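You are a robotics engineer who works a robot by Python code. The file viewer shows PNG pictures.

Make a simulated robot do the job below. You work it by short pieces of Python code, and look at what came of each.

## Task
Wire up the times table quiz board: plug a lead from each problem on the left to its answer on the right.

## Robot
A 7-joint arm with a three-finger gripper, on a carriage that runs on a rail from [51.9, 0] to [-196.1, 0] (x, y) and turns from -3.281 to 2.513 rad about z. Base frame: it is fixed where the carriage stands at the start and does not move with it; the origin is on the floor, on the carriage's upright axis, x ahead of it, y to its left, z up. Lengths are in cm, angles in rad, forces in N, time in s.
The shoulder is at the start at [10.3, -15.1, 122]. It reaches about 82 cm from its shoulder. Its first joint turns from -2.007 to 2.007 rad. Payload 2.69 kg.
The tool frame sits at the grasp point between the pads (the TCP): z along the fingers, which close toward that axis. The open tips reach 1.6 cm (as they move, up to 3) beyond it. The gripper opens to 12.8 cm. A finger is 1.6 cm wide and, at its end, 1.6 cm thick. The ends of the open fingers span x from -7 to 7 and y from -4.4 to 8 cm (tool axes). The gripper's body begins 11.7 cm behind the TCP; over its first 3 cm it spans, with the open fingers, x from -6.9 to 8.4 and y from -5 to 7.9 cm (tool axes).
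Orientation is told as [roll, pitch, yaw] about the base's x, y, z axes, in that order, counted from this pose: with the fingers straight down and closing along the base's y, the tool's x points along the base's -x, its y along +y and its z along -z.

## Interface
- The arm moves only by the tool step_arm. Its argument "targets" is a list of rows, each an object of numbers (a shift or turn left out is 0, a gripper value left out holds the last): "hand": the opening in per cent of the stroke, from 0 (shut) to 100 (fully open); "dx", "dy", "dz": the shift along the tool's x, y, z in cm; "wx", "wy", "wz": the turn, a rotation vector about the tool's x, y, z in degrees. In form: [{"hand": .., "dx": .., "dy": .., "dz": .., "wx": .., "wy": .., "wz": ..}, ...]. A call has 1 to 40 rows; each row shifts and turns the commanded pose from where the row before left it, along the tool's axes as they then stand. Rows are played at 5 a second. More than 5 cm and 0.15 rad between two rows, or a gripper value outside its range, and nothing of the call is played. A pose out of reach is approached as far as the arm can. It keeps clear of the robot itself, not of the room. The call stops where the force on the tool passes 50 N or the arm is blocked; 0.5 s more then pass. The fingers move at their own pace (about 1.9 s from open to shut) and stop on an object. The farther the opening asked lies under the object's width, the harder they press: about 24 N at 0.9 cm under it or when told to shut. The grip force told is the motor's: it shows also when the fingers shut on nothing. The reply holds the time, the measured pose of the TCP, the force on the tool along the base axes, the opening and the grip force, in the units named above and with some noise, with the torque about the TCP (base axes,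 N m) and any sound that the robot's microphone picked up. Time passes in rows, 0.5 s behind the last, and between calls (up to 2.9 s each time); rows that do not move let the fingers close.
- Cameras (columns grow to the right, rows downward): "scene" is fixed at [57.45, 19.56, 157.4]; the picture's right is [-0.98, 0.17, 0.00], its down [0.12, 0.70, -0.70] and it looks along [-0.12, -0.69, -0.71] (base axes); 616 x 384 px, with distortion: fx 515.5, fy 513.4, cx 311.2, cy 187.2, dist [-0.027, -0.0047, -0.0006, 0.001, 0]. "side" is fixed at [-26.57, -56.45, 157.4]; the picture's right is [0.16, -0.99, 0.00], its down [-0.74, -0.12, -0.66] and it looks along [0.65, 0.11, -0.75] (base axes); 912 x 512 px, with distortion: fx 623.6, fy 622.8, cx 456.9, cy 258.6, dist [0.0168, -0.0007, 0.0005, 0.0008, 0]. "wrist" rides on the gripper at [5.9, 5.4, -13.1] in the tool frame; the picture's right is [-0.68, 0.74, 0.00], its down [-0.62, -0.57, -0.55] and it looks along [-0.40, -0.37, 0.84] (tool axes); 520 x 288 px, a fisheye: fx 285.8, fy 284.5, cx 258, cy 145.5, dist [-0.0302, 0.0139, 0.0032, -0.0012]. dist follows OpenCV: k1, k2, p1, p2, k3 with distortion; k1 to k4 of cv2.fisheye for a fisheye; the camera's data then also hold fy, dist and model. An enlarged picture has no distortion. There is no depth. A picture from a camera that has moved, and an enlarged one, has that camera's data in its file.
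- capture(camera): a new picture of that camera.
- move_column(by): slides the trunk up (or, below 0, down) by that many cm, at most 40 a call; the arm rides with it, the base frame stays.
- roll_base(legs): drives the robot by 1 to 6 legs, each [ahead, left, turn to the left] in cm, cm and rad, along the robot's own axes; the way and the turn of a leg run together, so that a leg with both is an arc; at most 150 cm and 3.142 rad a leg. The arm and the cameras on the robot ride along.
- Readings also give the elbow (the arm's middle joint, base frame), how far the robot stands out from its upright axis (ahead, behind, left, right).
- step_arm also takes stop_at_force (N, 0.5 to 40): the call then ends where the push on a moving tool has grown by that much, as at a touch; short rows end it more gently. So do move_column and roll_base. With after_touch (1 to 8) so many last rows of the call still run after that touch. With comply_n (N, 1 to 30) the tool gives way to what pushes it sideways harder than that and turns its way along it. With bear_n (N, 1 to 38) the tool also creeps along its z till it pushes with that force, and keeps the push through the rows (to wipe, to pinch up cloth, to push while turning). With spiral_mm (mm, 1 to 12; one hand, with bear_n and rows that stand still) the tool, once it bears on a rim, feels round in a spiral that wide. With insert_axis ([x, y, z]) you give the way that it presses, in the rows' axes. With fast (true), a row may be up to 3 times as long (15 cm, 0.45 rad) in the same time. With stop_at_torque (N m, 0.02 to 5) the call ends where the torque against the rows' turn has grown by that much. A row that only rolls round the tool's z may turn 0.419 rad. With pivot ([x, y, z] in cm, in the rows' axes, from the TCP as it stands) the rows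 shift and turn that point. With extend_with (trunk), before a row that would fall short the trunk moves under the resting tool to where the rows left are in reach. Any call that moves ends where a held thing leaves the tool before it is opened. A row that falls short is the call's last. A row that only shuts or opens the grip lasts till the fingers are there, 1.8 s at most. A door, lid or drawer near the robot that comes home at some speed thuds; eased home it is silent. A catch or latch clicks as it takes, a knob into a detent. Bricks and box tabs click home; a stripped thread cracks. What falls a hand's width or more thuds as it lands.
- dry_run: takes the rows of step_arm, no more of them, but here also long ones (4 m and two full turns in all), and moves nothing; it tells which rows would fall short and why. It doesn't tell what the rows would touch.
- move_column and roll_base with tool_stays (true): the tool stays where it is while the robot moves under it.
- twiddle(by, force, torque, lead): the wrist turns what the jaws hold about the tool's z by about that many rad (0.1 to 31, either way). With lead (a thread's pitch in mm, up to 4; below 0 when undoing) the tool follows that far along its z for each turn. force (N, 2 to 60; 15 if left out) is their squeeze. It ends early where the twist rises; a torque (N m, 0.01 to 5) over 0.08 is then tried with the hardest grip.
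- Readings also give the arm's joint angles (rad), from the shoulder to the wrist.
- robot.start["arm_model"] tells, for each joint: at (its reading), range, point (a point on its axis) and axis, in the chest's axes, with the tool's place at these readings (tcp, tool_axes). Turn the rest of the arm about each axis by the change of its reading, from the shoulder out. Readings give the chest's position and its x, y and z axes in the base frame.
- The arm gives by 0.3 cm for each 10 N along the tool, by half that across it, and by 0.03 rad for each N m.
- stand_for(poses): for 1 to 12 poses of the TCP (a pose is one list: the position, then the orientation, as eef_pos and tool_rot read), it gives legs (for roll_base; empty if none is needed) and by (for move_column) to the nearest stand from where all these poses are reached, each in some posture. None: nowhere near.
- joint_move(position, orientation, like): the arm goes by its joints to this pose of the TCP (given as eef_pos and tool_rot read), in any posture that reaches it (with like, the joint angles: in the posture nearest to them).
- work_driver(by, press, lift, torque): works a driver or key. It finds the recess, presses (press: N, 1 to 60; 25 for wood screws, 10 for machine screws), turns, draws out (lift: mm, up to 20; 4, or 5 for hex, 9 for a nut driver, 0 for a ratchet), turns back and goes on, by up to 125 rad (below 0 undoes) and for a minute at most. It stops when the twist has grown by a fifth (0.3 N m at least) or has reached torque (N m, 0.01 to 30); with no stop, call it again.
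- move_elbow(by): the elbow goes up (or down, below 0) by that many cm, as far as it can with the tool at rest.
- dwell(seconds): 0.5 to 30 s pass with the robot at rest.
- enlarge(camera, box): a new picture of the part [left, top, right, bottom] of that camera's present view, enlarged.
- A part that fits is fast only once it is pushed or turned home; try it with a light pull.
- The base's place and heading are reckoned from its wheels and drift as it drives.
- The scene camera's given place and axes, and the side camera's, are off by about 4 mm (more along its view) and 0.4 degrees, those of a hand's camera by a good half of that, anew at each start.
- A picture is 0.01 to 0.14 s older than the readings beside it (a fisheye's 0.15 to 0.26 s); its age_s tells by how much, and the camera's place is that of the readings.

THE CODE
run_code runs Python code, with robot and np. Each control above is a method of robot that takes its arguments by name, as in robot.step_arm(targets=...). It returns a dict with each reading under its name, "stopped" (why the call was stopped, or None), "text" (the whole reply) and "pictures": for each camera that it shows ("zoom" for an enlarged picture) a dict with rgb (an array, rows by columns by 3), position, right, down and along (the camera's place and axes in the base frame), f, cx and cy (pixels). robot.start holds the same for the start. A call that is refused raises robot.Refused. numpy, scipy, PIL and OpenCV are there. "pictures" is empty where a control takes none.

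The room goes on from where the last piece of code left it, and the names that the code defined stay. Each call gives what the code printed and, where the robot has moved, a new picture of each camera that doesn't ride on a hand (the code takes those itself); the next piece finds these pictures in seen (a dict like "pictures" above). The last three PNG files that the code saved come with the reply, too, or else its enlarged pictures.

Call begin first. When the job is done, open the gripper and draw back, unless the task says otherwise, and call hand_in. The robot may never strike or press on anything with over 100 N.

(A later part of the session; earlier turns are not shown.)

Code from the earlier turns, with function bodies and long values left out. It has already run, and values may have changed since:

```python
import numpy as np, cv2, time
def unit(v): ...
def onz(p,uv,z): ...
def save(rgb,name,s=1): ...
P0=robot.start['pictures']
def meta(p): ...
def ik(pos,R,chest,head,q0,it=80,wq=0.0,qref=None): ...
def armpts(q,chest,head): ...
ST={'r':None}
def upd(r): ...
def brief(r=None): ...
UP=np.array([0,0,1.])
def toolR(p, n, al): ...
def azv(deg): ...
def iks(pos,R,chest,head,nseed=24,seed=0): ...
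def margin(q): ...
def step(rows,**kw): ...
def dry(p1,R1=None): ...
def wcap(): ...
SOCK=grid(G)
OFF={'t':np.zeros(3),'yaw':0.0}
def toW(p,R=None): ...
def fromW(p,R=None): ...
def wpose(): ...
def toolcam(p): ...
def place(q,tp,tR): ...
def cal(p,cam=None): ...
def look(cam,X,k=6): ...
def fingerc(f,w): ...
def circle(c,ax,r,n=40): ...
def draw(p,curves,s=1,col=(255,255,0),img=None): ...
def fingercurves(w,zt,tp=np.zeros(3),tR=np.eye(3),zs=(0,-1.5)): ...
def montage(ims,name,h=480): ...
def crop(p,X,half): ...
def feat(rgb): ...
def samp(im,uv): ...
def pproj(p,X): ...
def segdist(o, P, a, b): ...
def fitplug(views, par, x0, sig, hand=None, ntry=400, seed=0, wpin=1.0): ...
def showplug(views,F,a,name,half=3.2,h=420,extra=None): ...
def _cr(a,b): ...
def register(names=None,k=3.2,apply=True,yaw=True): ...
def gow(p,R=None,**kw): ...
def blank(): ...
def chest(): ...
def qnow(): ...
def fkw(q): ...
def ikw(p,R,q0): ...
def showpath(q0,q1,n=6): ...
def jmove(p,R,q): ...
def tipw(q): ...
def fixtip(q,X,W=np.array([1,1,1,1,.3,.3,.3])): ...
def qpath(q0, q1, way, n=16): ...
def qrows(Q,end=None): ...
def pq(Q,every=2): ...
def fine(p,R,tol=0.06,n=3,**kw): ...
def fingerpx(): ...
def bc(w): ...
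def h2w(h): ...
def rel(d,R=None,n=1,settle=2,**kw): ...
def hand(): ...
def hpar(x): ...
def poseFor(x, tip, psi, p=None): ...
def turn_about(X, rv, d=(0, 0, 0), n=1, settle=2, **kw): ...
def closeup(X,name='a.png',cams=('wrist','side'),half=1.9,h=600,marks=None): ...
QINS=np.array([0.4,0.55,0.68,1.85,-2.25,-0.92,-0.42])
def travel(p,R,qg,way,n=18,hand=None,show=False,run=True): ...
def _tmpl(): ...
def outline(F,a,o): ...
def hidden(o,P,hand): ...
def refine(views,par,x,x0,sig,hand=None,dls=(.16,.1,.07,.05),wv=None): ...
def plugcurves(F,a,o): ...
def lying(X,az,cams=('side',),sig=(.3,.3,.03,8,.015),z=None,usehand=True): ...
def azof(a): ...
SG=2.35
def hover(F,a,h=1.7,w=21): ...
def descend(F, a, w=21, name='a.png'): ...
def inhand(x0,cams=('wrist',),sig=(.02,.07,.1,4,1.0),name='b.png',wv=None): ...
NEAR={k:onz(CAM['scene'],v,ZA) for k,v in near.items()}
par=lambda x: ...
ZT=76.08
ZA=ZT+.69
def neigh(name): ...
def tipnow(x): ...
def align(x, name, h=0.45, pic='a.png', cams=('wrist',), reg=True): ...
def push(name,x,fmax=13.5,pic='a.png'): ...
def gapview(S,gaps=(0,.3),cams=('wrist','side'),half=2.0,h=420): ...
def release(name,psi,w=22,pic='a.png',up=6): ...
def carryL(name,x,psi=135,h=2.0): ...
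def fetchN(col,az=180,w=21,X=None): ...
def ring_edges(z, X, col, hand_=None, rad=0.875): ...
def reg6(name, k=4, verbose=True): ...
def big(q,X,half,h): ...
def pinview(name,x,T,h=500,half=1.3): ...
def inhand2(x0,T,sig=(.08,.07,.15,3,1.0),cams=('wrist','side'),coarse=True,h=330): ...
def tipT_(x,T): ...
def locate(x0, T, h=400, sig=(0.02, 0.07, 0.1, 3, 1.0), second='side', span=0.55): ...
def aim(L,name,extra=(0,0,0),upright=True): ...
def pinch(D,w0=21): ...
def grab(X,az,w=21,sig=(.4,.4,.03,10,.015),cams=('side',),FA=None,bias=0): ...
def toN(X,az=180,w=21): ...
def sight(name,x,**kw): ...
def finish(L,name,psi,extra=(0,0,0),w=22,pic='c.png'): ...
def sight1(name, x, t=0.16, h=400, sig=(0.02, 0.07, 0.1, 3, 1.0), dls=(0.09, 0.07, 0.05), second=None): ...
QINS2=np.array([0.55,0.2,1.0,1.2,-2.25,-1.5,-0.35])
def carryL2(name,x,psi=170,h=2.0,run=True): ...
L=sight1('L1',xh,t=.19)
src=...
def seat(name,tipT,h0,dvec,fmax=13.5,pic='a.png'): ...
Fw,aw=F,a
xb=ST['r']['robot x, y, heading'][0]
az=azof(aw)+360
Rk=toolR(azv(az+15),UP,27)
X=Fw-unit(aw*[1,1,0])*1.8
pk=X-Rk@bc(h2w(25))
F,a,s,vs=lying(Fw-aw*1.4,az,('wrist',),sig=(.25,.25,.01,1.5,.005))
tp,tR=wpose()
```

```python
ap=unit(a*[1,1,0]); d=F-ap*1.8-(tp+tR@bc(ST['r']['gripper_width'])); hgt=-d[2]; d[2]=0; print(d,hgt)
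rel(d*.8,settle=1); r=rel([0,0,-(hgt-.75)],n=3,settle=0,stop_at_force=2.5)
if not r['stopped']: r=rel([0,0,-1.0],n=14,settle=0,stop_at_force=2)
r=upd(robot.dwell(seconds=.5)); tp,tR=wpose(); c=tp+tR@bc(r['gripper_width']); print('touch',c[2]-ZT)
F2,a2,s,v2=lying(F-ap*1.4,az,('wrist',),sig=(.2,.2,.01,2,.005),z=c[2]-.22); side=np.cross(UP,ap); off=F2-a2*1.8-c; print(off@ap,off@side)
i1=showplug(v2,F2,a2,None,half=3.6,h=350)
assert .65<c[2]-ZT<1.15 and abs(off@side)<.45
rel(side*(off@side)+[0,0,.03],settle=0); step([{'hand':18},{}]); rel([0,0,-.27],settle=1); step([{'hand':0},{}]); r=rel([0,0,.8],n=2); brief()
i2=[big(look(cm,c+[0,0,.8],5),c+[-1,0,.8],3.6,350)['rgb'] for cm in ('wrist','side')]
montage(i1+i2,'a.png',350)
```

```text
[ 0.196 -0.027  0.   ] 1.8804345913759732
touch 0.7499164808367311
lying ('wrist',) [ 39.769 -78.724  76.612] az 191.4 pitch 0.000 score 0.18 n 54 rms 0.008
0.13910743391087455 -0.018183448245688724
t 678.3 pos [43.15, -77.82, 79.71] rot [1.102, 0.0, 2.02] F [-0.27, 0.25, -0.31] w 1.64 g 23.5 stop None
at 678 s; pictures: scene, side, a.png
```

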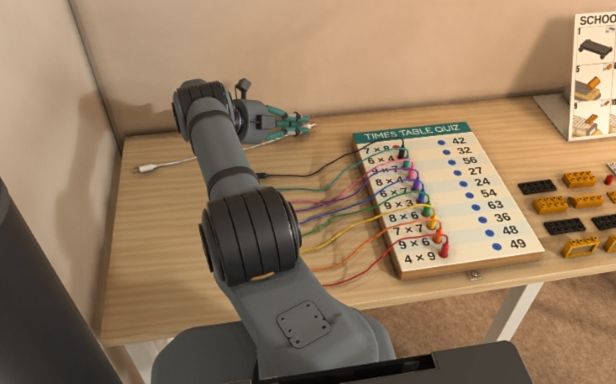

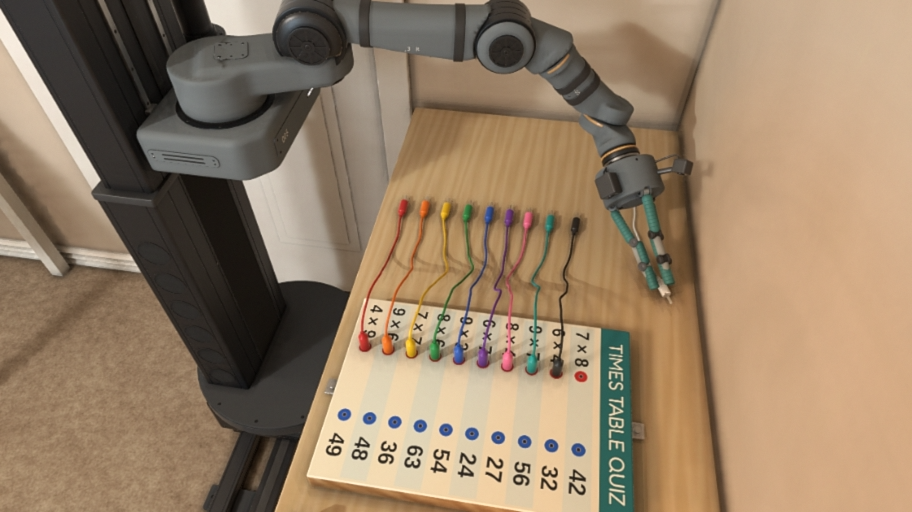

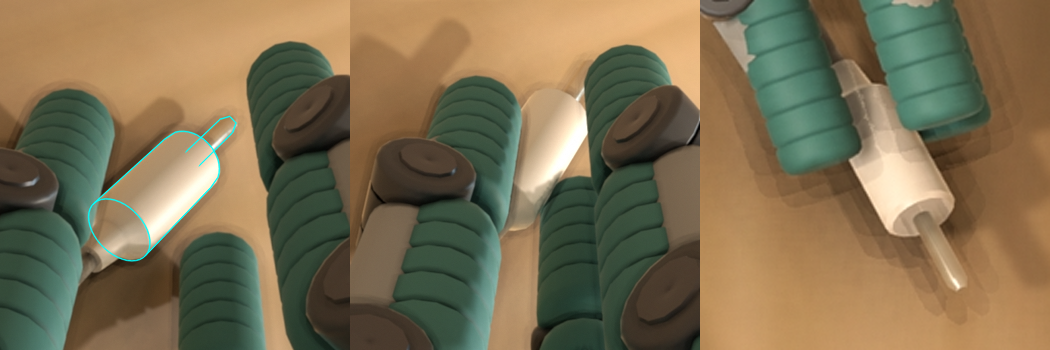

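```python
rel([-1,4,0],n=5,settle=0); r=rel([0,0,-.9],n=10,settle=0,stop_at_force=2); brief()
step([{'hand':23},{},{}]); rel([0,0,5],n=4); brief()
F,a,s,vs=lying(Fw-aw*1.4+[-1,4,0],200,sig=(.4,.4,.03,8,.015)); showplug(vs,F,a,'a.png',h=350)
ph,Rh=hover(F,a); print(dry(*fromW(ph,Rh))['text'],ikw(ph,Rh,qnow()))
```

```text
t 683.9 pos [42.02, -73.75, 78.74] rot [1.102, 0.0, 2.022] F [-0.4, 0.7, 1.4] w 1.64 g 24.0 stop None
t 686.6 pos [42.01, -73.84, 83.64] rot [1.101, 0.001, 2.021] F [0.11, 0.14, -0.03] w 2.95 g 0.0 stop None
lying ('side',) [ 38.718 -74.992  76.786] az 196.3 pitch 0.011 score 0.54 n 60 rms 0.012
every row is in reach (array([-0.403,  0.204,  1.483,  0.914, -1.692,  1.385, -2.785]), np.float64(7.633825275545074e-06))
at 687 s; pictures: scene, side, a.png
```

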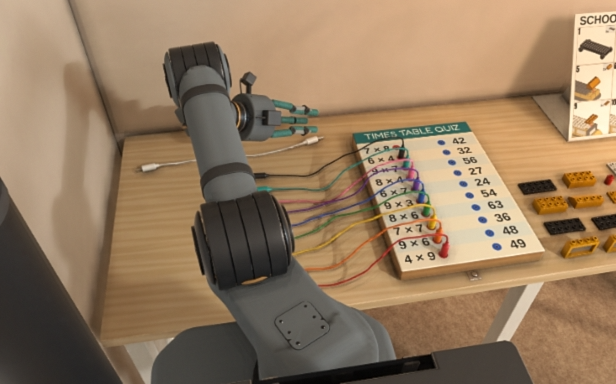

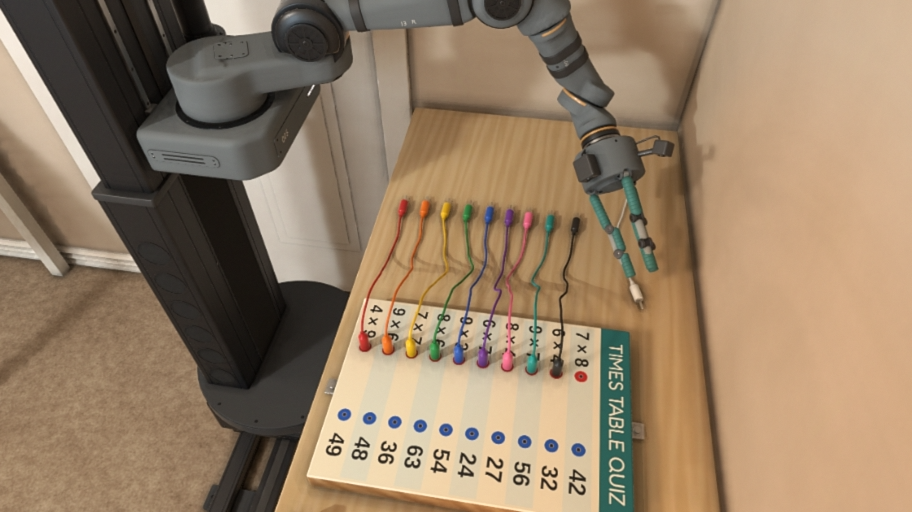

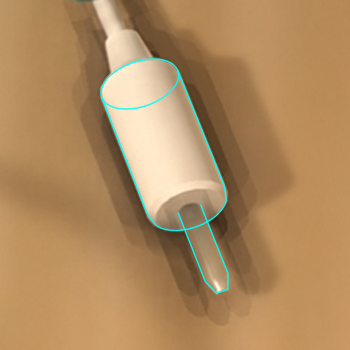

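```python
step([{'hand':28},{'hand':21}])
D=grab(None,196,FA=(F,a)); xh=pinch(D)
# half-way pose from the joint-space blend
qm=fixtip((qnow()+np.array([0.55,0.2,1.0,1.2,-2.25,-1.5,-0.1]))/2,np.array([32,-70,86.])); pm,Rm=fkw(qm); t=tipw(qnow())
travel(pm,Rm,qm,[[t[0]-1,t[1]+.5,84]],n=16,show=True); print(qnow())
```

```text
lying ('wrist',) [ 38.689 -75.013  76.771] az -162.9 pitch 0.000 score 0.56 n 40 rms 0.006
corr [ 0.022 -0.042  0.   ] height 1.89
touch: finger centre over table 0.88 [0.01, 0.08, 0.25]
lying ('wrist',) [ 38.781 -75.019  76.745] az -163.2 pitch 0.001 score 0.23 n 54 rms 0.012
off: along 0.08 across -0.03
t 703.6 pos [42.71, -73.91, 80.85] rot [1.1, 0.0, 1.86] F [0.27, 0.08, -0.13] w 1.67 g 23.9 stop None
lifted [-0.007 -0.226  2.304 28.36   0.157] n 29 rms 0.010
  q [-0.39  0.19  1.47  0.95 -1.7   1.38 -2.77] tip [ 41.1 -74.2  78.9] z [-0.85 -0.26 -0.45] wr [ 67. -67.  93.] el [ 63. -49. 109.]
  q [-0.41  0.24  1.29  1.22 -1.72  1.22 -2.6 ] tip [ 40.7 -74.1  80.7] z [-0.81 -0.31 -0.5 ] wr [ 65. -65.  97.] el [ 62. -49. 114.]
  q [-0.39  0.27  1.13  1.45 -1.75  1.04 -2.43] tip [ 40.4 -73.9  82.4] z [-0.74 -0.36 -0.57] wr [ 62. -63. 101.] el [ 60. -48. 118.]
  q [-0.35  0.29  0.97  1.64 -1.79  0.86 -2.27] tip [ 39.9 -73.7  84. ] z [-0.65 -0.41 -0.64] wr [ 59. -61. 104.] el [ 58. -47. 122.]
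  q [-0.28  0.3   0.86  1.76 -1.83  0.67 -2.1 ] tip [ 38.3 -72.9  84.4] z [-0.55 -0.44 -0.71] wr [ 54. -60. 107.] el [ 55. -45. 125.]
  q [-0.19  0.31  0.78  1.85 -1.87  0.47 -1.93] tip [ 36.7 -72.2  84.8] z [-0.45 -0.46 -0.77] wr [ 50. -58. 109.] el [ 51. -44. 127.]
  q [-0.1   0.31  0.72  1.9  -1.9   0.28 -1.77] tip [ 35.2 -71.5  85.2] z [-0.35 -0.48 -0.81] wr [ 45. -57. 110.] el [ 48. -43. 129.]
  q [-0.01  0.32  0.68  1.92 -1.94  0.1  -1.6 ] tip [ 33.6 -70.7  85.6] z [-0.24 -0.49 -0.84] wr [ 40. -56. 111.] el [ 45. -41. 129.]
  q [ 0.07  0.33  0.66  1.9  -1.98 -0.09 -1.43] tip [ 32. -70.  86.] z [-0.15 -0.5  -0.85] wr [ 36. -55. 112.] el [ 42. -40. 130.]
[ 0.173  0.199  0.651  1.932 -1.674 -0.061 -1.717]
at 708 s; pictures: scene, side, b.png
```

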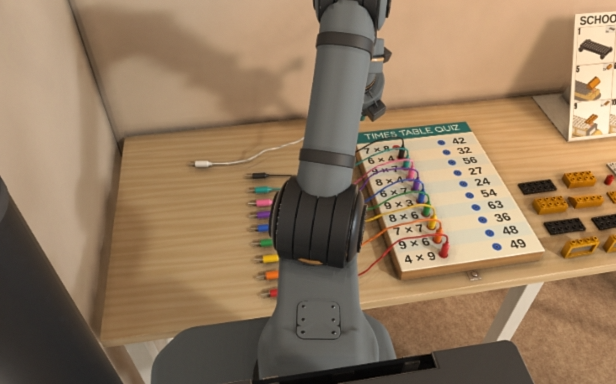

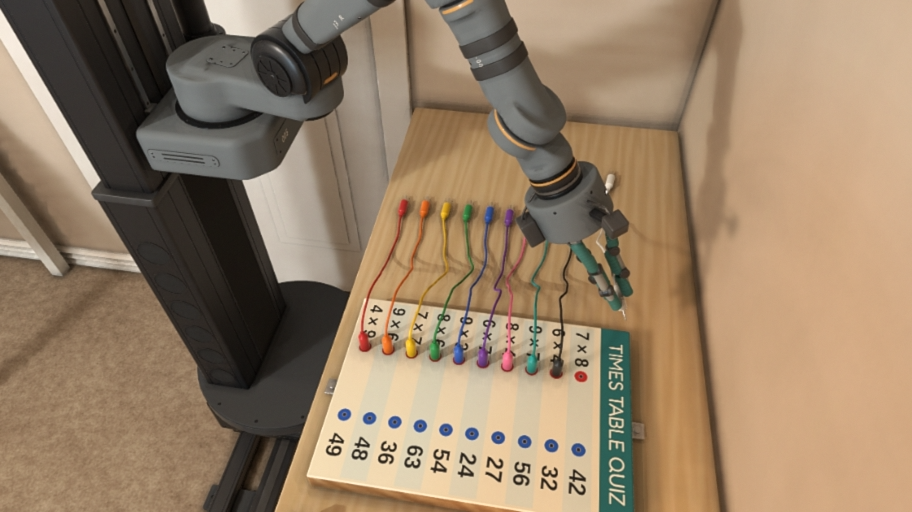

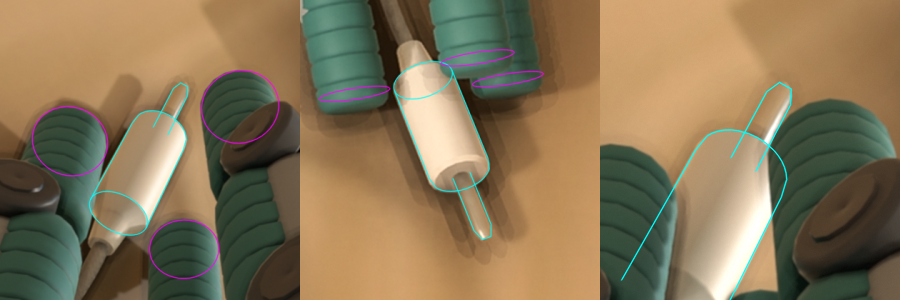

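```python
upd(robot.roll_base(legs=[[0,-9,0]],stop_at_force=4)); brief(); print(ST['r']['robot x, y, heading'])
p,R=poseFor(xh,SOCK['L0']+[0.5,-1,3.0],150)
travel(p,R,QINS2,[],n=14); print(qnow())
upd(robot.roll_base(legs=[[0,-9,0]],tool_stays=True)); brief(); print(ST['r']['robot x, y, heading'],qnow())
register(['L0','R0','R1'],k=4,yaw=False)
p,R=poseFor(xh,SOCK['L0']+[0,0,2.0],168); gow(p,R,step_=1,ang=.06,settle=3); print(qnow())
L=sight1('L0',xh,t=.19)
```

```text
t 712.5 pos [22.25, -68.65, 88.06] rot [0.119, 0.542, 1.52] F [0.0, -0.4, -0.3] w 1.67 g 24.4 stop None
[42.45, -0.39, -1.577]
[ 0.52   0.049  0.977  1.154 -2.215 -1.311  0.035]
t 718.8 pos [20.05, -65.97, 88.3] rot [-0.498, -0.004, 1.047] F [-0.3, -0.2, -0.2] w 1.67 g 23.6 stop None
[33.44, 0.77, -1.576] [ 0.417  0.012  0.827  1.485 -2.206 -1.054 -0.063]
register 1 rings; shift [0.047 0.192 0.03 ] yaw 0.0000 rms 0.000
[ 0.443 -0.016  0.995  1.164 -2.227 -1.375 -0.091]
reg6 [('L0', 72)] [ 0.    -0.321 -0.093] [ 0.05 -0.23 -0.  ] dr 0.030 rms 0.006
in hand [-0.006 -0.224  2.28  29.564  0.962] n 36 rms 0.012 tip in tool [0.009 0.967 6.287] | tip-socket [ 0.063 -0.006  1.818] axis [-0.019 -0.004 -1.   ]
at 721 s; pictures: scene, side, a.png
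```

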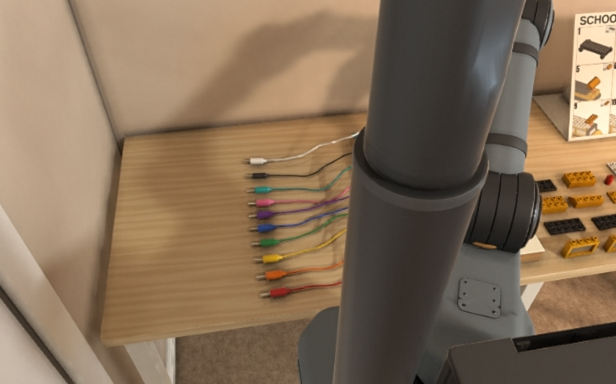

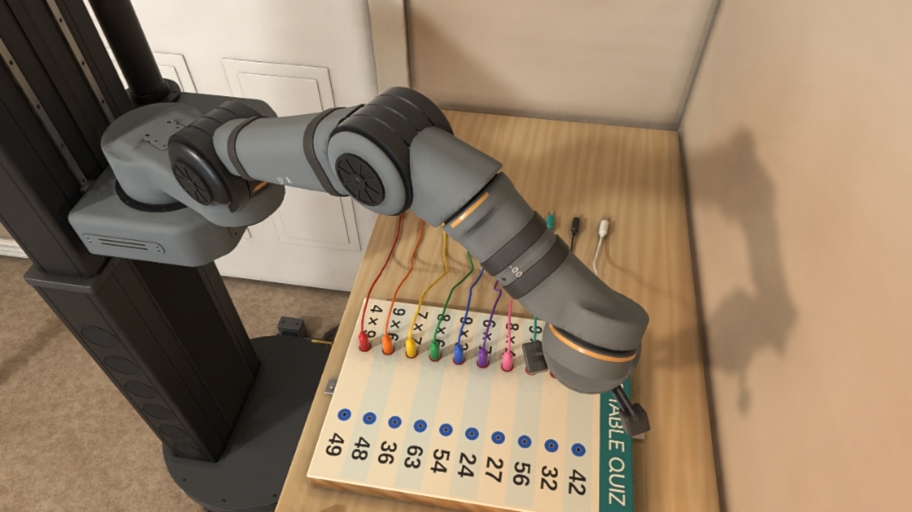

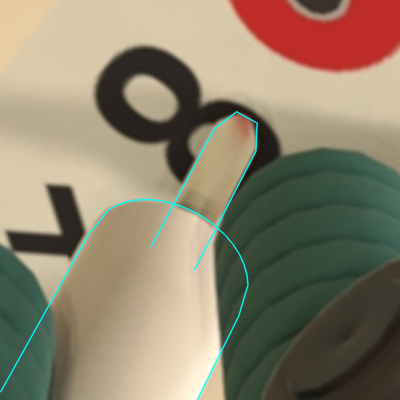

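```python
finish(L,'L0',168)
p,R=poseFor(xh,np.array([7,-46,88.]),135); gow(wpose()[0]+[-3,3,3]); travel(p,R,QINS,[]); print(qnow())
register([k for k in SOCK if k[0]=='R'],k=3.5); print(OFF)
z=look('side',[45,-52,78],2.6); save(z['rgb'],'a.png')
w=wcap(); save(w['rgb'],'w.png',1.6)
```

```text
0.52:1.2(-0.8,-0.1) 0.59:2.3(-0.1,0.1) 0.84:2.1(-1.6,0.2) 1.12:2.3(-0.6,-0.6) 1.16:3.5(-0.1,-0.5) 1.29:6.9(0.1,0.8) 1.24:8.5(-1.0,-0.0) 1.50:9.8(-0.8,0.0) 1.70:7.6(-1.0,0.1) 1.74:10.2(-0.6,0.6) 1.81:15.0(-0.9,0.8)
t 743.8 pos [19.3, -65.49, 83.45] rot [-0.503, 0.004, 1.357] F [-0.86, 0.77, 14.96] w 1.67 g 23.7 stop None
t 750.8 pos [15.41, -64.83, 90.52] rot [-0.494, -0.005, 1.358] F [0.05, 0.04, -0.03] w 2.83 g 0.1 stop None
no rings
[ 0.679  0.312  0.41   2.033 -2.229 -1.073 -0.367]
register 10 rings; shift [-0.077 -0.312  0.01 ] yaw -0.0003 rms 0.005
{'t': array([-0.096, -0.155,  0.017]), 'yaw': np.float64(0.001662458267853388)}
at 757 s; pictures: scene, side, c.png, a.png, w.png
```

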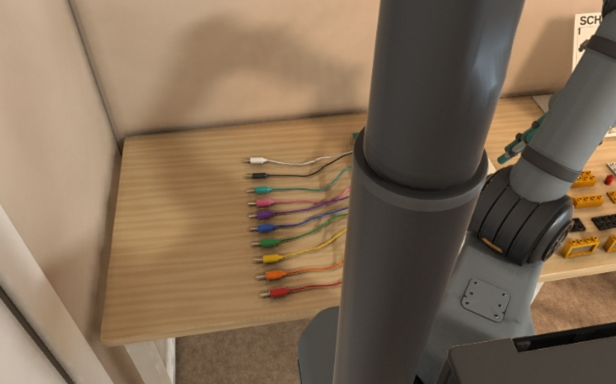

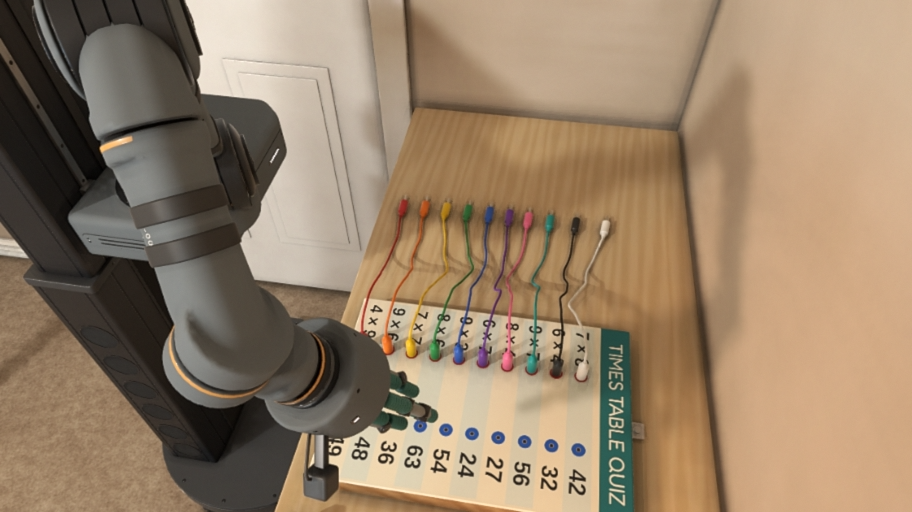

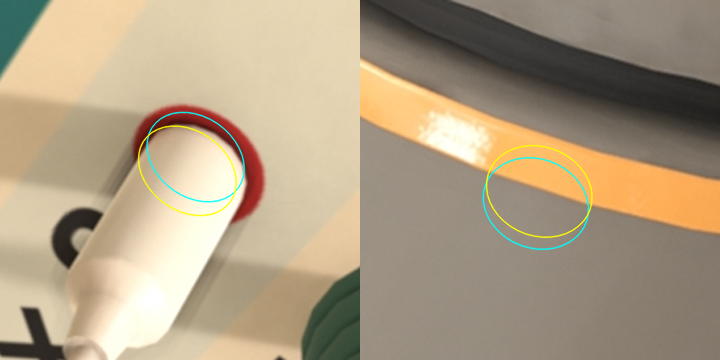

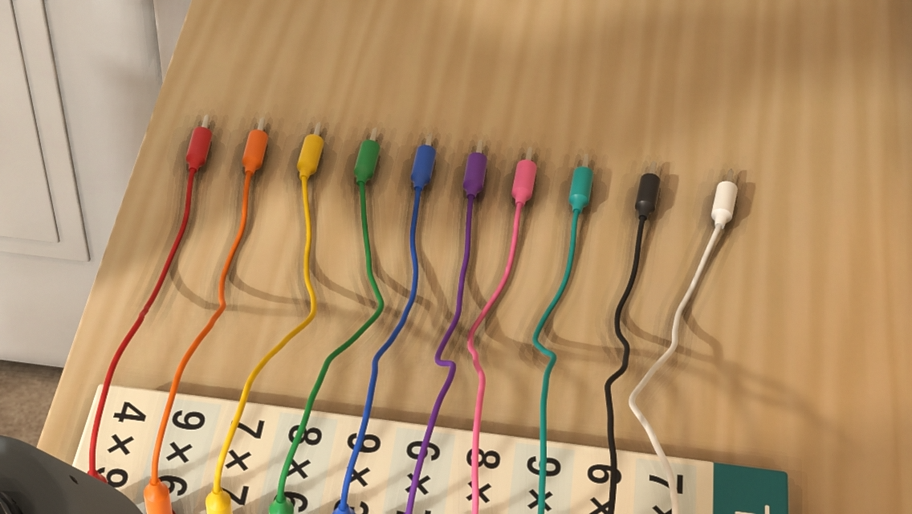

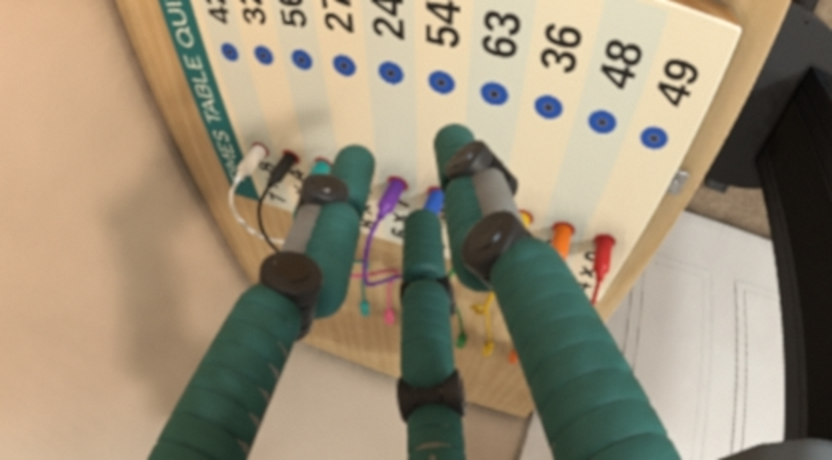

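```python
px={'red':(199,148),'orange':(255,151),'yellow':(310,155),'green':(368,161),'blue':(423,167),'purple':(475,175),'pink':(525,181),'teal':(581,188),'black':(648,195),'white':(725,203)}
FAR={}; cur=[]
for k,uv in px.items():
    X=onz(z,uv,ZA); F,a,s,vs=lying(X,0,sig=(.3,.3,.03,8,.02)); FAR[k]=(F,a); cur+=plugcurves(F,a,z['position'])
zz=look('side',[56,-52,77],3.3); save(draw(zz,cur,1,(0,255,255))[150:360],'a.png')
TARGET={'purple':'R0','pink':'R1','white':'R2','blue':'R3','black':'R4','orange':'R5','teal':'R6','red':'R7','green':'R8','yellow':'R9'}
LEFT={'white':0,'black':1,'teal':2,'pink':3,'purple':4,'blue':5,'green':6,'yellow':7,'orange':8,'red':9}
prob=[7*8,6*4,9*7,8*4,6*7,9*3,8*6,7*7,9*6,4*9]; ans=[42,32,56,27,24,54,63,36,48,49]
print(all(prob[LEFT[k]]==ans[int(v[1])] for k,v in TARGET.items()))
AL=30; c,h=chest()
for k in ('purple','white','red'):
    ph,Rh=hover(*FAR[k],h=0); print(k)
    for q in sorted(iks(ph,Rh,c,h,14),key=lambda q:-margin(q))[:4]: print('   ',q,armpts(q,c,h)[3])
```

```text
lying ('side',) [ 55.001 -32.646  76.794] az 2.4 pitch 0.016 score 0.42 n 63 rms 0.008
lying ('side',) [ 55.362 -36.639  76.785] az 2.1 pitch 0.009 score 0.48 n 63 rms 0.007
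lying ('side',) [ 55.544 -40.65   76.785] az -1.0 pitch 0.010 score 0.51 n 63 rms 0.006
lying ('side',) [ 55.612 -44.68   76.792] az -1.8 pitch 0.015 score 0.42 n 63 rms 0.006
lying ('side',) [ 55.733 -48.637  76.785] az -1.2 pitch 0.009 score 0.42 n 63 rms 0.006
lying ('side',) [ 55.584 -52.274  76.788] az -0.5 pitch 0.010 score 0.50 n 61 rms 0.006
lying ('side',) [ 55.439 -55.761  76.785] az -2.2 pitch 0.009 score 0.55 n 61 rms 0.008
lying ('side',) [ 55.368 -59.706  76.787] az -2.8 pitch 0.011 score 0.39 n 63 rms 0.006
lying ('side',) [ 55.456 -64.344  76.784] az -4.8 pitch 0.009 score 0.28 n 57 rms 0.007
lying ('side',) [ 55.563 -69.603  76.77 ] az -7.4 pitch -0.002 score 0.44 n 57 rms 0.008
True
purple
    [-0.623  1.037  1.242  1.696  0.685  1.343 -1.744] [ 30.732 -44.575 115.139]
    [ 0.806 -0.969  1.234  1.735 -1.176 -1.207  2.103] [ 26.232 -44.637 115.379]
    [ 1.173 -1.393  1.314  1.425  1.222  1.182 -1.425] [ 24.792 -39.931 113.093]
    [ 0.692 -0.823  1.22   1.807  1.301  1.217 -1.774] [ 26.638 -45.901 115.776]
white
    [ 0.076  0.015  1.401  1.16   0.916  1.325 -1.289] [ 29.142 -50.33  110.583]
    [ 0.012  0.101  1.403  1.155  0.892  1.341 -1.295] [ 29.498 -50.312 110.533]
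    [ 0.18  -0.127  1.404  1.152  0.949  1.302 -1.27 ] [ 28.571 -50.196 110.504]
    [-0.267  0.471  1.443  1.044  0.763  1.434 -1.276] [ 31.186 -49.378 109.371]
red
    [ 1.518 -1.854  1.191  2.068  1.563  1.276 -2.054] [ 26.597 -33.122 116.583]
    [ 1.213 -1.574  1.203  2.261 -0.717 -1.382  1.63 ] [ 28.228 -37.637 116.246]
    [-0.707  1.504  1.211  2.301 -1.963 -0.926  1.473] [ 23.111 -37.417 116.021]
    [ 1.717 -2.016  1.2    1.937  1.478  1.23  -1.906] [ 25.804 -30.381 116.318]
at 757 s; pictures: a.png
```

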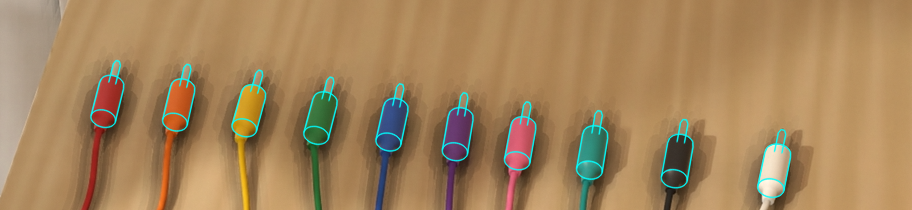

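```python
QF=np.array([0.3,-0.3,1.15,1.9,-1.4,-1.15,2.0])
F,a=FAR['purple']; ph,Rh=hover(F,a,h=9)
t=tipw(qnow()); travel(ph,Rh,QF,[[t[0]+3,t[1],97],[40,-50,97]],n=26,hand=21,show=True); print(qnow())
ph,Rh=hover(F,a,h=5); gow(ph,Rh,stop_at_force=3,settle=2); brief()
save(look('side',[32,-50,85],2.4)['rgb'],'a.png'); save(look('scene',[46,-52,82],3)['rgb'],'b.png')
```

```text
q [ 0.68  0.31  0.41  2.03 -2.23 -1.07 -0.37] tip [  6.9 -46.4  92.2] z [ 0.34 -0.33 -0.88] wr [ -4. -36. 119.] el [ 11. -26. 134.]
  q [ 0.7   0.28  0.26  2.14 -2.16 -1.1  -0.18] tip [  9.1 -46.4  95.7] z [ 0.33 -0.39 -0.86] wr [ -1. -34. 121.] el [ 14. -24. 136.]
  q [ 0.71  0.24  0.19  2.22 -2.1  -1.13  0.01] tip [ 12.4 -46.7  97. ] z [ 0.37 -0.41 -0.83] wr [  1. -33. 122.] el [ 16. -23. 137.]
  q [ 0.7   0.19  0.18  2.28 -2.03 -1.15  0.19] tip [ 16.5 -47.2  97. ] z [ 0.45 -0.4  -0.8 ] wr [  3. -34. 121.] el [ 16. -23. 137.]
  q [ 0.69  0.13  0.19  2.33 -1.96 -1.16  0.38] tip [ 20.6 -47.7  97. ] z [ 0.53 -0.38 -0.76] wr [  5. -35. 120.] el [ 17. -24. 137.]
  q [ 0.66  0.07  0.21  2.37 -1.89 -1.18  0.57] tip [ 24.6 -48.2  97. ] z [ 0.59 -0.35 -0.72] wr [  7. -37. 119.] el [ 17. -25. 137.]
  q [ 0.63  0.01  0.24  2.39 -1.82 -1.2   0.76] tip [ 28.7 -48.7  97. ] z [ 0.66 -0.31 -0.69] wr [  9. -38. 118.] el [ 18. -27. 136.]
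  q [ 0.59 -0.06  0.27  2.4  -1.75 -1.21  0.95] tip [ 32.8 -49.1  97. ] z [ 0.71 -0.27 -0.65] wr [ 12. -40. 117.] el [ 19. -28. 136.]
  q [ 0.55 -0.12  0.31  2.39 -1.69 -1.22  1.13] tip [ 36.9 -49.6  97. ] z [ 0.75 -0.22 -0.62] wr [ 14. -42. 116.] el [ 20. -30. 136.]
  q [ 0.5  -0.17  0.37  2.37 -1.61 -1.23  1.32] tip [ 40.7 -50.1  96.4] z [ 0.79 -0.17 -0.59] wr [ 17. -44. 115.] el [ 21. -33. 135.]
  q [ 0.46 -0.21  0.52  2.32 -1.54 -1.23  1.51] tip [ 43.9 -50.6  93.8] z [ 0.82 -0.11 -0.56] wr [ 19. -47. 111.] el [ 22. -37. 132.]
  q [ 0.41 -0.24  0.65  2.26 -1.47 -1.23  1.7 ] tip [ 47.  -51.2  91.2] z [ 0.84 -0.06 -0.53] wr [ 22. -49. 108.] el [ 23. -40. 130.]
  q [ 0.37 -0.27  0.77  2.19 -1.4  -1.24  1.88] tip [ 50.1 -51.7  88.7] z [ 0.86 -0.03 -0.51] wr [ 25. -51. 105.] el [ 25. -43. 127.]
  q [ 0.32 -0.3   0.89  2.12 -1.32 -1.24  2.07] tip [ 53.3 -52.3  86.1] z [ 0.87 -0.01 -0.5 ] wr [ 27. -52. 102.] el [ 28. -45. 125.]
[ 0.086  0.051  0.883  2.135 -1.426 -1.26   2.061]
t 764.8 pos [51.63, -52.42, 83.97] rot [1.049, -0.001, -1.583] F [-0.05, -0.02, -0.02] w 2.68 g 0.0 stop None
at 765 s; pictures: scene, side, a.png, b.png
```

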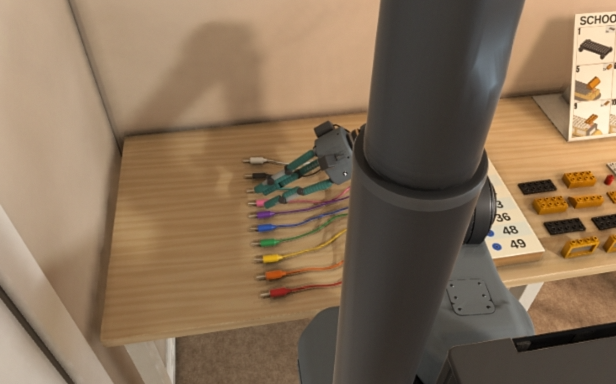

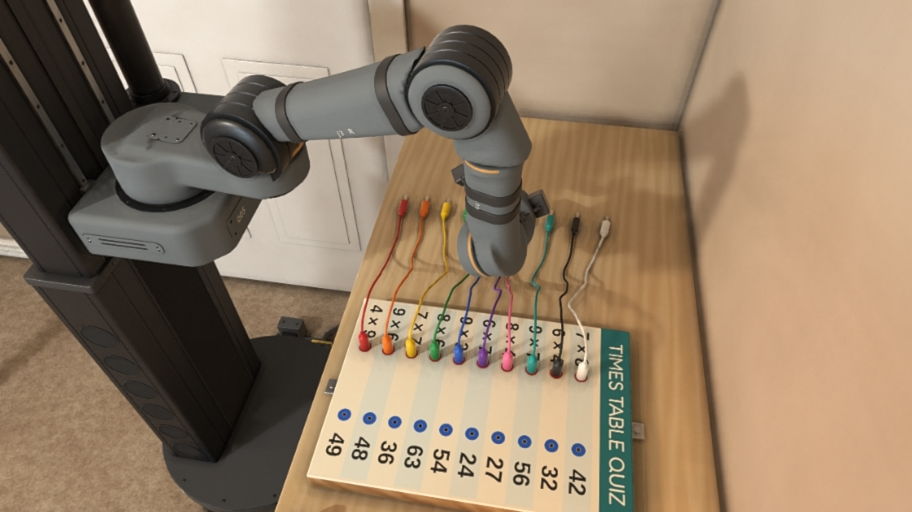

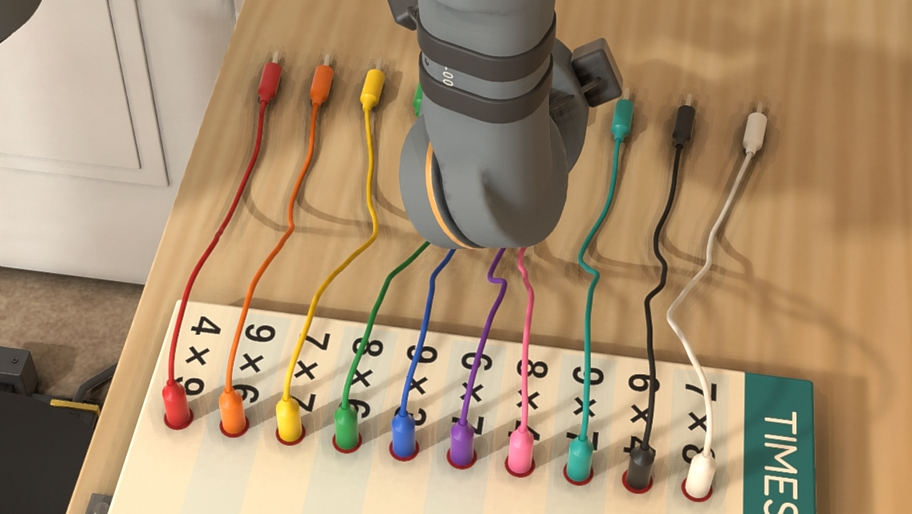

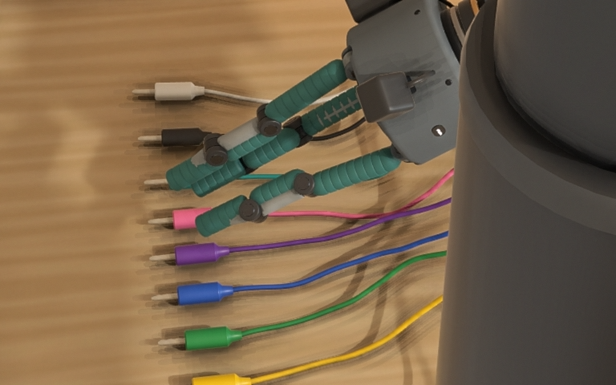

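```python
_s=open('lib22.py').read().replace("look('side',F2-ap)","look(CAM2,F2-ap)"); open('lib22.py','w').write(_s); exec(_s); CAM2='scene'
step([{'hand':26},{'hand':20}])
D=grab(None,0,w=20,FA=FAR['purple']); xh=pinch(D,20); print(qnow())
```

```text
lying ('wrist',) [ 55.12  -52.494  76.769] az -0.9 pitch 0.000 score 0.52 n 49 rms 0.005
corr [-0.175 -0.363  0.   ] height 1.74
touch: finger centre over table 0.86 [0.15, -0.09, 0.09]
lying ('wrist',) [ 55.417 -52.516  76.725] az -0.7 pitch 0.001 score 0.51 n 58 rms 0.009
off: along -0.09 across -0.10
t 781.2 pos [51.55, -52.53, 80.91] rot [1.045, -0.002, -1.578] F [-0.08, 0.1, 0.04] w 1.71 g 24.0 stop None
lifted [-0.005 -0.253  2.138 31.955 -0.461] n 33 rms 0.010
[ 0.086  0.051  1.127  2.012 -1.37  -1.227  1.913]
at 781 s; pictures: scene, side, b.png
```

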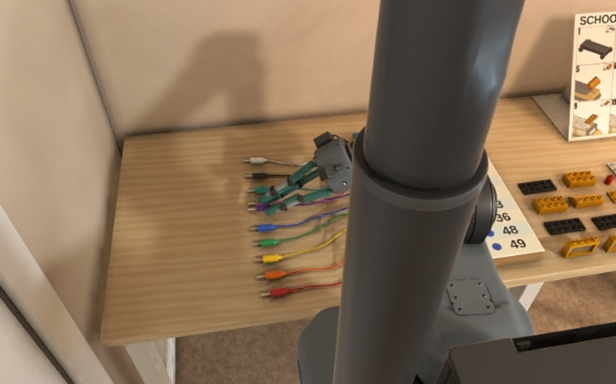

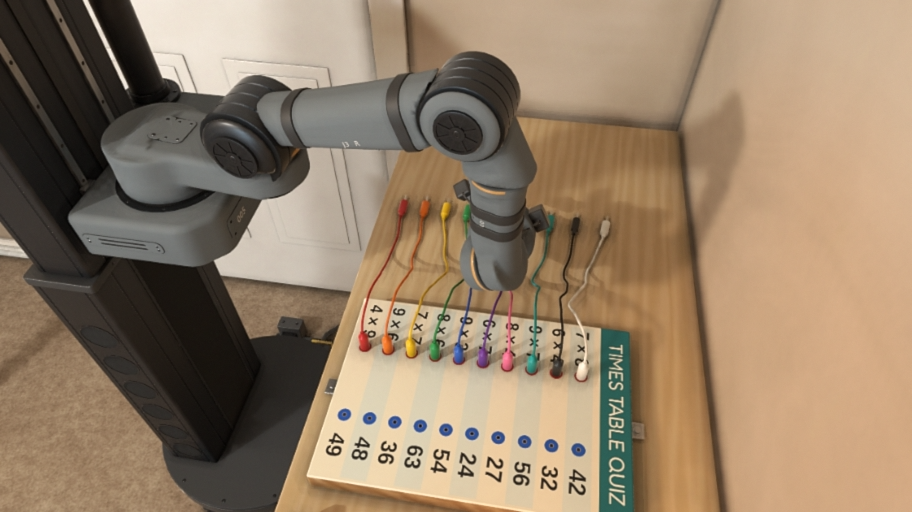

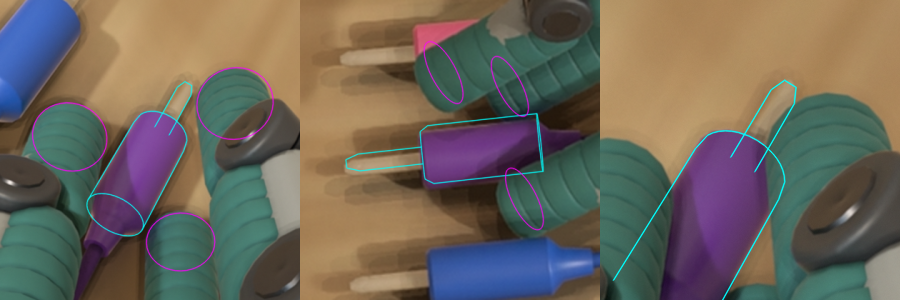

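```python
src=r'''
QR_=np.array([0.6,0.1,0.8,1.6,-2.25,-1.1,-0.3])
def planR(col,x,psi=135,way=None,n=30,h=2.0,qg=None):
    name=TARGET[col]; S=SOCK[name]; p,R=poseFor(x,S+[0,0,h],psi); q1,e=ikw(p,R,QR_ if qg is None else qg)
    if e>2e-3: raise RuntimeError('no ik')
    Q=qpath(qnow(),q1,way,n); top=SOCK['L%d'%LEFT[col]]+[0,0,3.8]; F_,a_=hpar(x); out=[]
    for q in Q:
        pp,RR=fkw(q); out.append(np.linalg.norm(pp+RR@(F_-a_*3.8)-top))
    print('span',np.round(out[::2],0))
    return Q,(p,R)
def runQ(Q,end=None,force=4):
    rows=qrows(Q,end)
    t=robot.dry_run(targets=rows[:40])['text']
    if 'every row' not in t: print(t); raise RuntimeError('path not in reach')
    r=step(rows+[{}]*2,stop_at_force=force)
    if r['stopped']: brief(); raise RuntimeError('stopped')
    return r
'''
open('lib25.py','w').write(src); exec(src)
Q,end=planR('purple',xh,way=[[50,-52.5,88],[42,-53.5,97],[31,-55.5,103],[20,-59,104],[12,-65,98]]); pq(Q,3)
runQ(Q[:20]); brief()
save(look('side',[22,-58,90],2)['rgb'],'a.png'); save(wcap()['rgb'],'w.png',1.5)
```

```text
span [30. 29. 27. 25. 24. 23. 23. 23. 23. 23. 23. 23. 23. 21. 19. 18.]
  q [ 0.09  0.05  1.13  2.01 -1.37 -1.23  1.91] tip [ 53.2 -52.5  79. ] z [ 0.86 -0.01 -0.5 ] wr [ 27. -52.  95.] el [ 28. -49. 118.]
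  q [ 0.15  0.02  0.88  2.15 -1.45 -1.23  1.71] tip [ 50.8 -52.5  85.7] z [ 0.85 -0.02 -0.52] wr [ 25. -51. 102.] el [ 26. -45. 125.]
  q [ 0.23  0.01  0.63  2.25 -1.54 -1.23  1.5 ] tip [ 47.  -52.9  91.4] z [ 0.83 -0.09 -0.55] wr [ 22. -50. 109.] el [ 25. -40. 130.]
  q [ 0.32  0.02  0.39  2.31 -1.61 -1.23  1.3 ] tip [ 42.3 -53.5  96.6] z [ 0.78 -0.2  -0.59] wr [ 19. -47. 115.] el [ 23. -34. 134.]
  q [ 0.41  0.04  0.22  2.31 -1.69 -1.22  1.09] tip [ 36.3 -54.5 100.1] z [ 0.7  -0.33 -0.63] wr [ 15. -44. 119.] el [ 23. -29. 136.]
  q [ 0.49  0.06  0.11  2.26 -1.76 -1.2   0.88] tip [ 30.1 -55.8 103.1] z [ 0.6  -0.45 -0.67] wr [ 12. -41. 123.] el [ 22. -25. 137.]
  q [ 0.54  0.09  0.14  2.14 -1.83 -1.16  0.68] tip [ 23.5 -57.9 103.7] z [ 0.49 -0.51 -0.7 ] wr [  9. -41. 125.] el [ 21. -25. 137.]
  q [ 0.56  0.11  0.27  1.97 -1.9  -1.12  0.47] tip [ 17.7 -60.7 102.3] z [ 0.42 -0.53 -0.74] wr [  5. -44. 124.] el [ 18. -28. 136.]
  q [ 0.56  0.12  0.48  1.76 -1.96 -1.07  0.27] tip [ 12.9 -64.4  98.6] z [ 0.37 -0.52 -0.77] wr [  1. -48. 121.] el [ 14. -32. 133.]
  q [ 0.56  0.11  0.68  1.62 -2.04 -1.03  0.06] tip [ 11.2 -65.4  92.3] z [ 0.37 -0.45 -0.81] wr [ -0. -51. 116.] el [ 12. -35. 129.]
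  q [ 0.55  0.1   0.88  1.48 -2.11 -0.99 -0.14] tip [ 10.3 -65.8  85.3] z [ 0.37 -0.38 -0.85] wr [ -1. -54. 111.] el [ 10. -39. 125.]
t 801.3 pos [20.27, -56.59, 105.19] rot [-0.635, -0.472, 0.155] F [-0.23, -0.27, -0.25] w 1.71 g 24.7 stop None
at 802 s; pictures: scene, side, a.png, w.png
```

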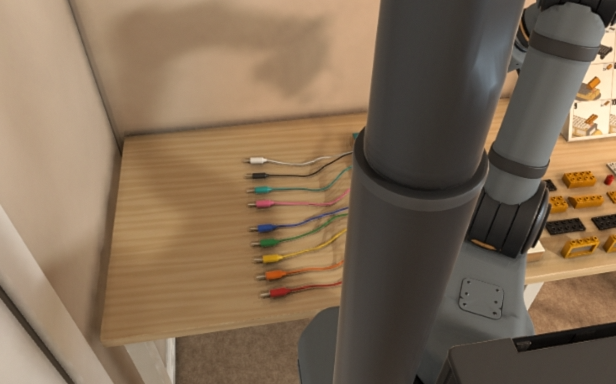

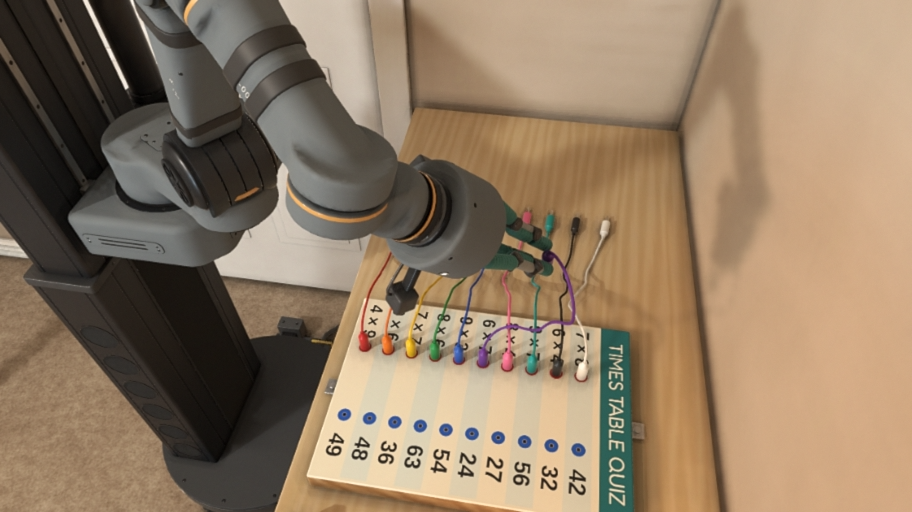

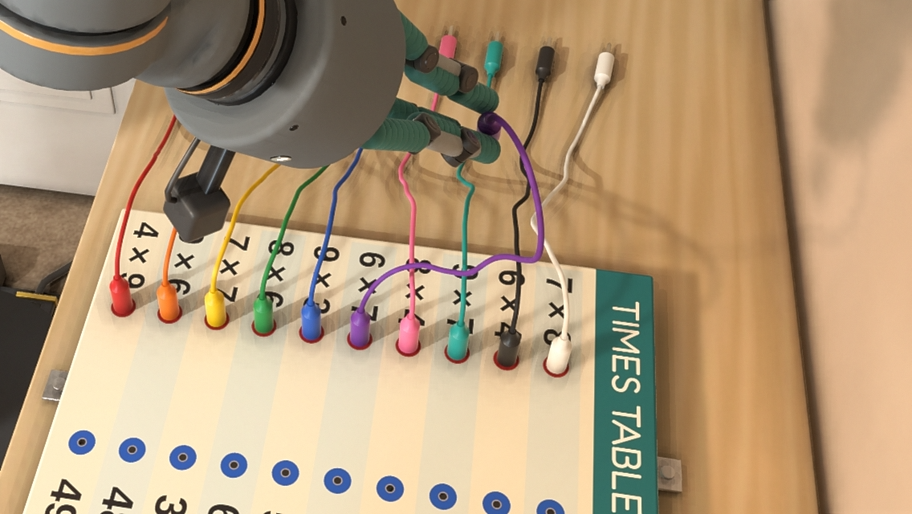

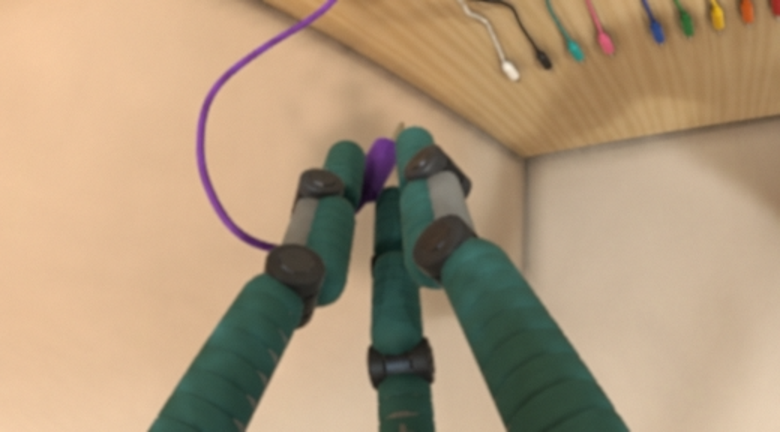

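```python
p,R=poseFor(xh,np.array([3,-63,92.]),125); q1,e=ikw(p,R,QR_); print(q1,e)
Q=qpath(qnow(),q1,[[12,-61,104]],14); runQ(Q,(p,R)); brief()
i1=look('side',[16,-60,86],2.6)['rgb']
Q,end=planR('purple',xh,psi=130,way=[[5,-66,90]],n=10); runQ(Q,end); brief()
i2=look('side',[16,-60,86],2.6)['rgb']; montage([i1,i2],'b.png',420)
```

```text
[ 0.635  0.145  0.676  1.393 -2.158 -1.24   0.199] 1.776473022004456e-06
t 812.8 pos [1.64, -60.87, 97.41] rot [-0.558, 0.01, 0.603] F [0.16, -0.46, -0.13] w 1.71 g 23.8 stop None
span [26. 25. 24. 22. 20. 18.]
t 819.1 pos [9.13, -64.3, 87.01] rot [-0.565, 0.009, 0.69] F [0.13, 0.34, 0.16] w 1.71 g 23.7 stop None
at 819 s; pictures: scene, side, b.png
```

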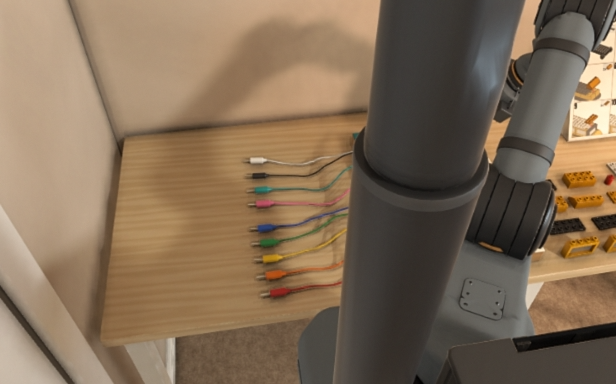

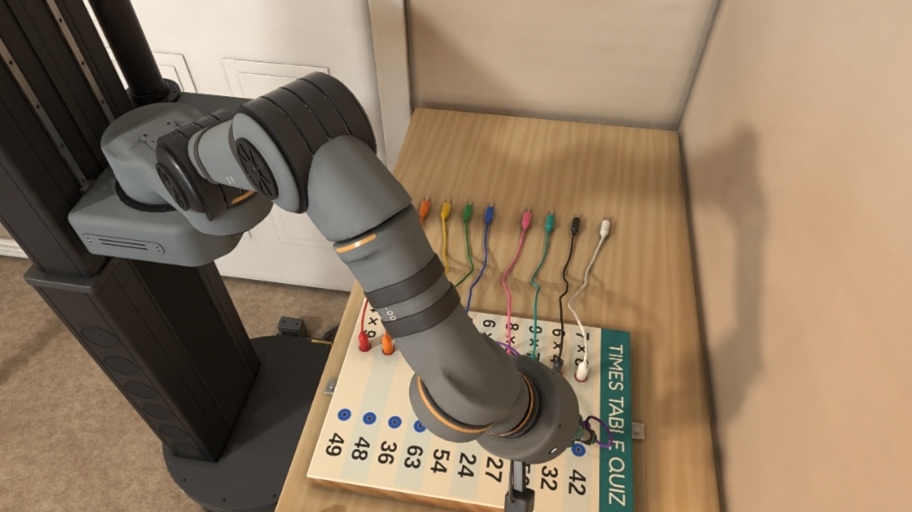

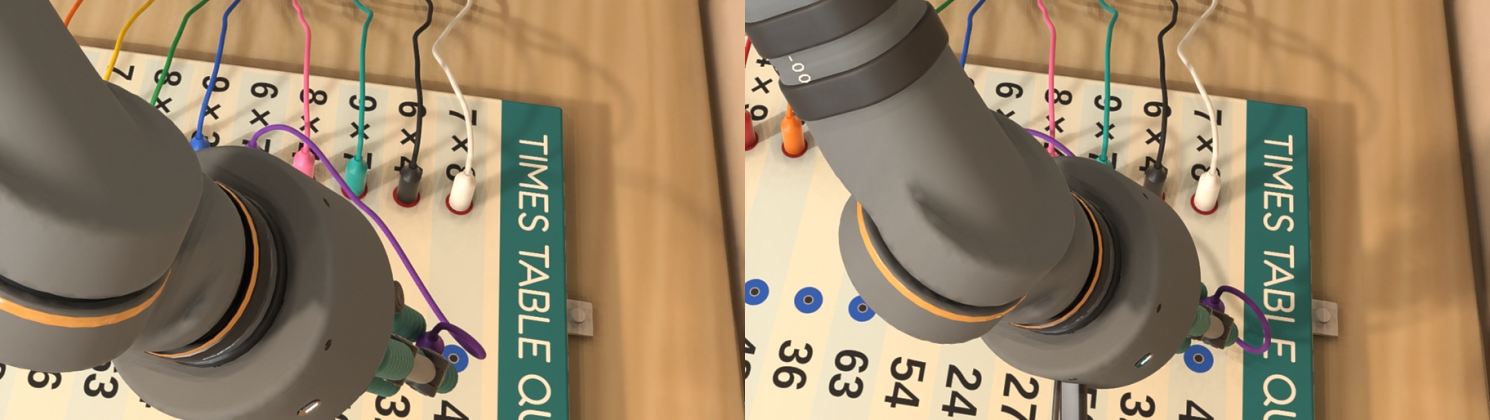

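```python
L=sight1('R0',xh,t=.19,second=('side',)); save(wcap()['rgb'],'w.png',1.7); print(qnow())
```

```text
reg6 [('R0', 72), ('R1', 72), ('R1', 72), ('R2', 72), ('R1', 66), ('R2', 72)] [ 0.033  0.261 -0.056] [ 0.16 -0.28  0.09] dr 0.030 rms 0.006
in hand [-0.006 -0.258  2.123 32.317 -0.492] n 33 rms 0.007 tip in tool [-0.094  1.028  6.08 ] | tip-socket [ 0.237 -0.001  1.989] axis [ 0.005  0.002 -1.   ]
[ 0.559  0.079  0.834  1.588 -2.058 -0.888 -0.178]
at 822 s; pictures: a.png, w.png
```

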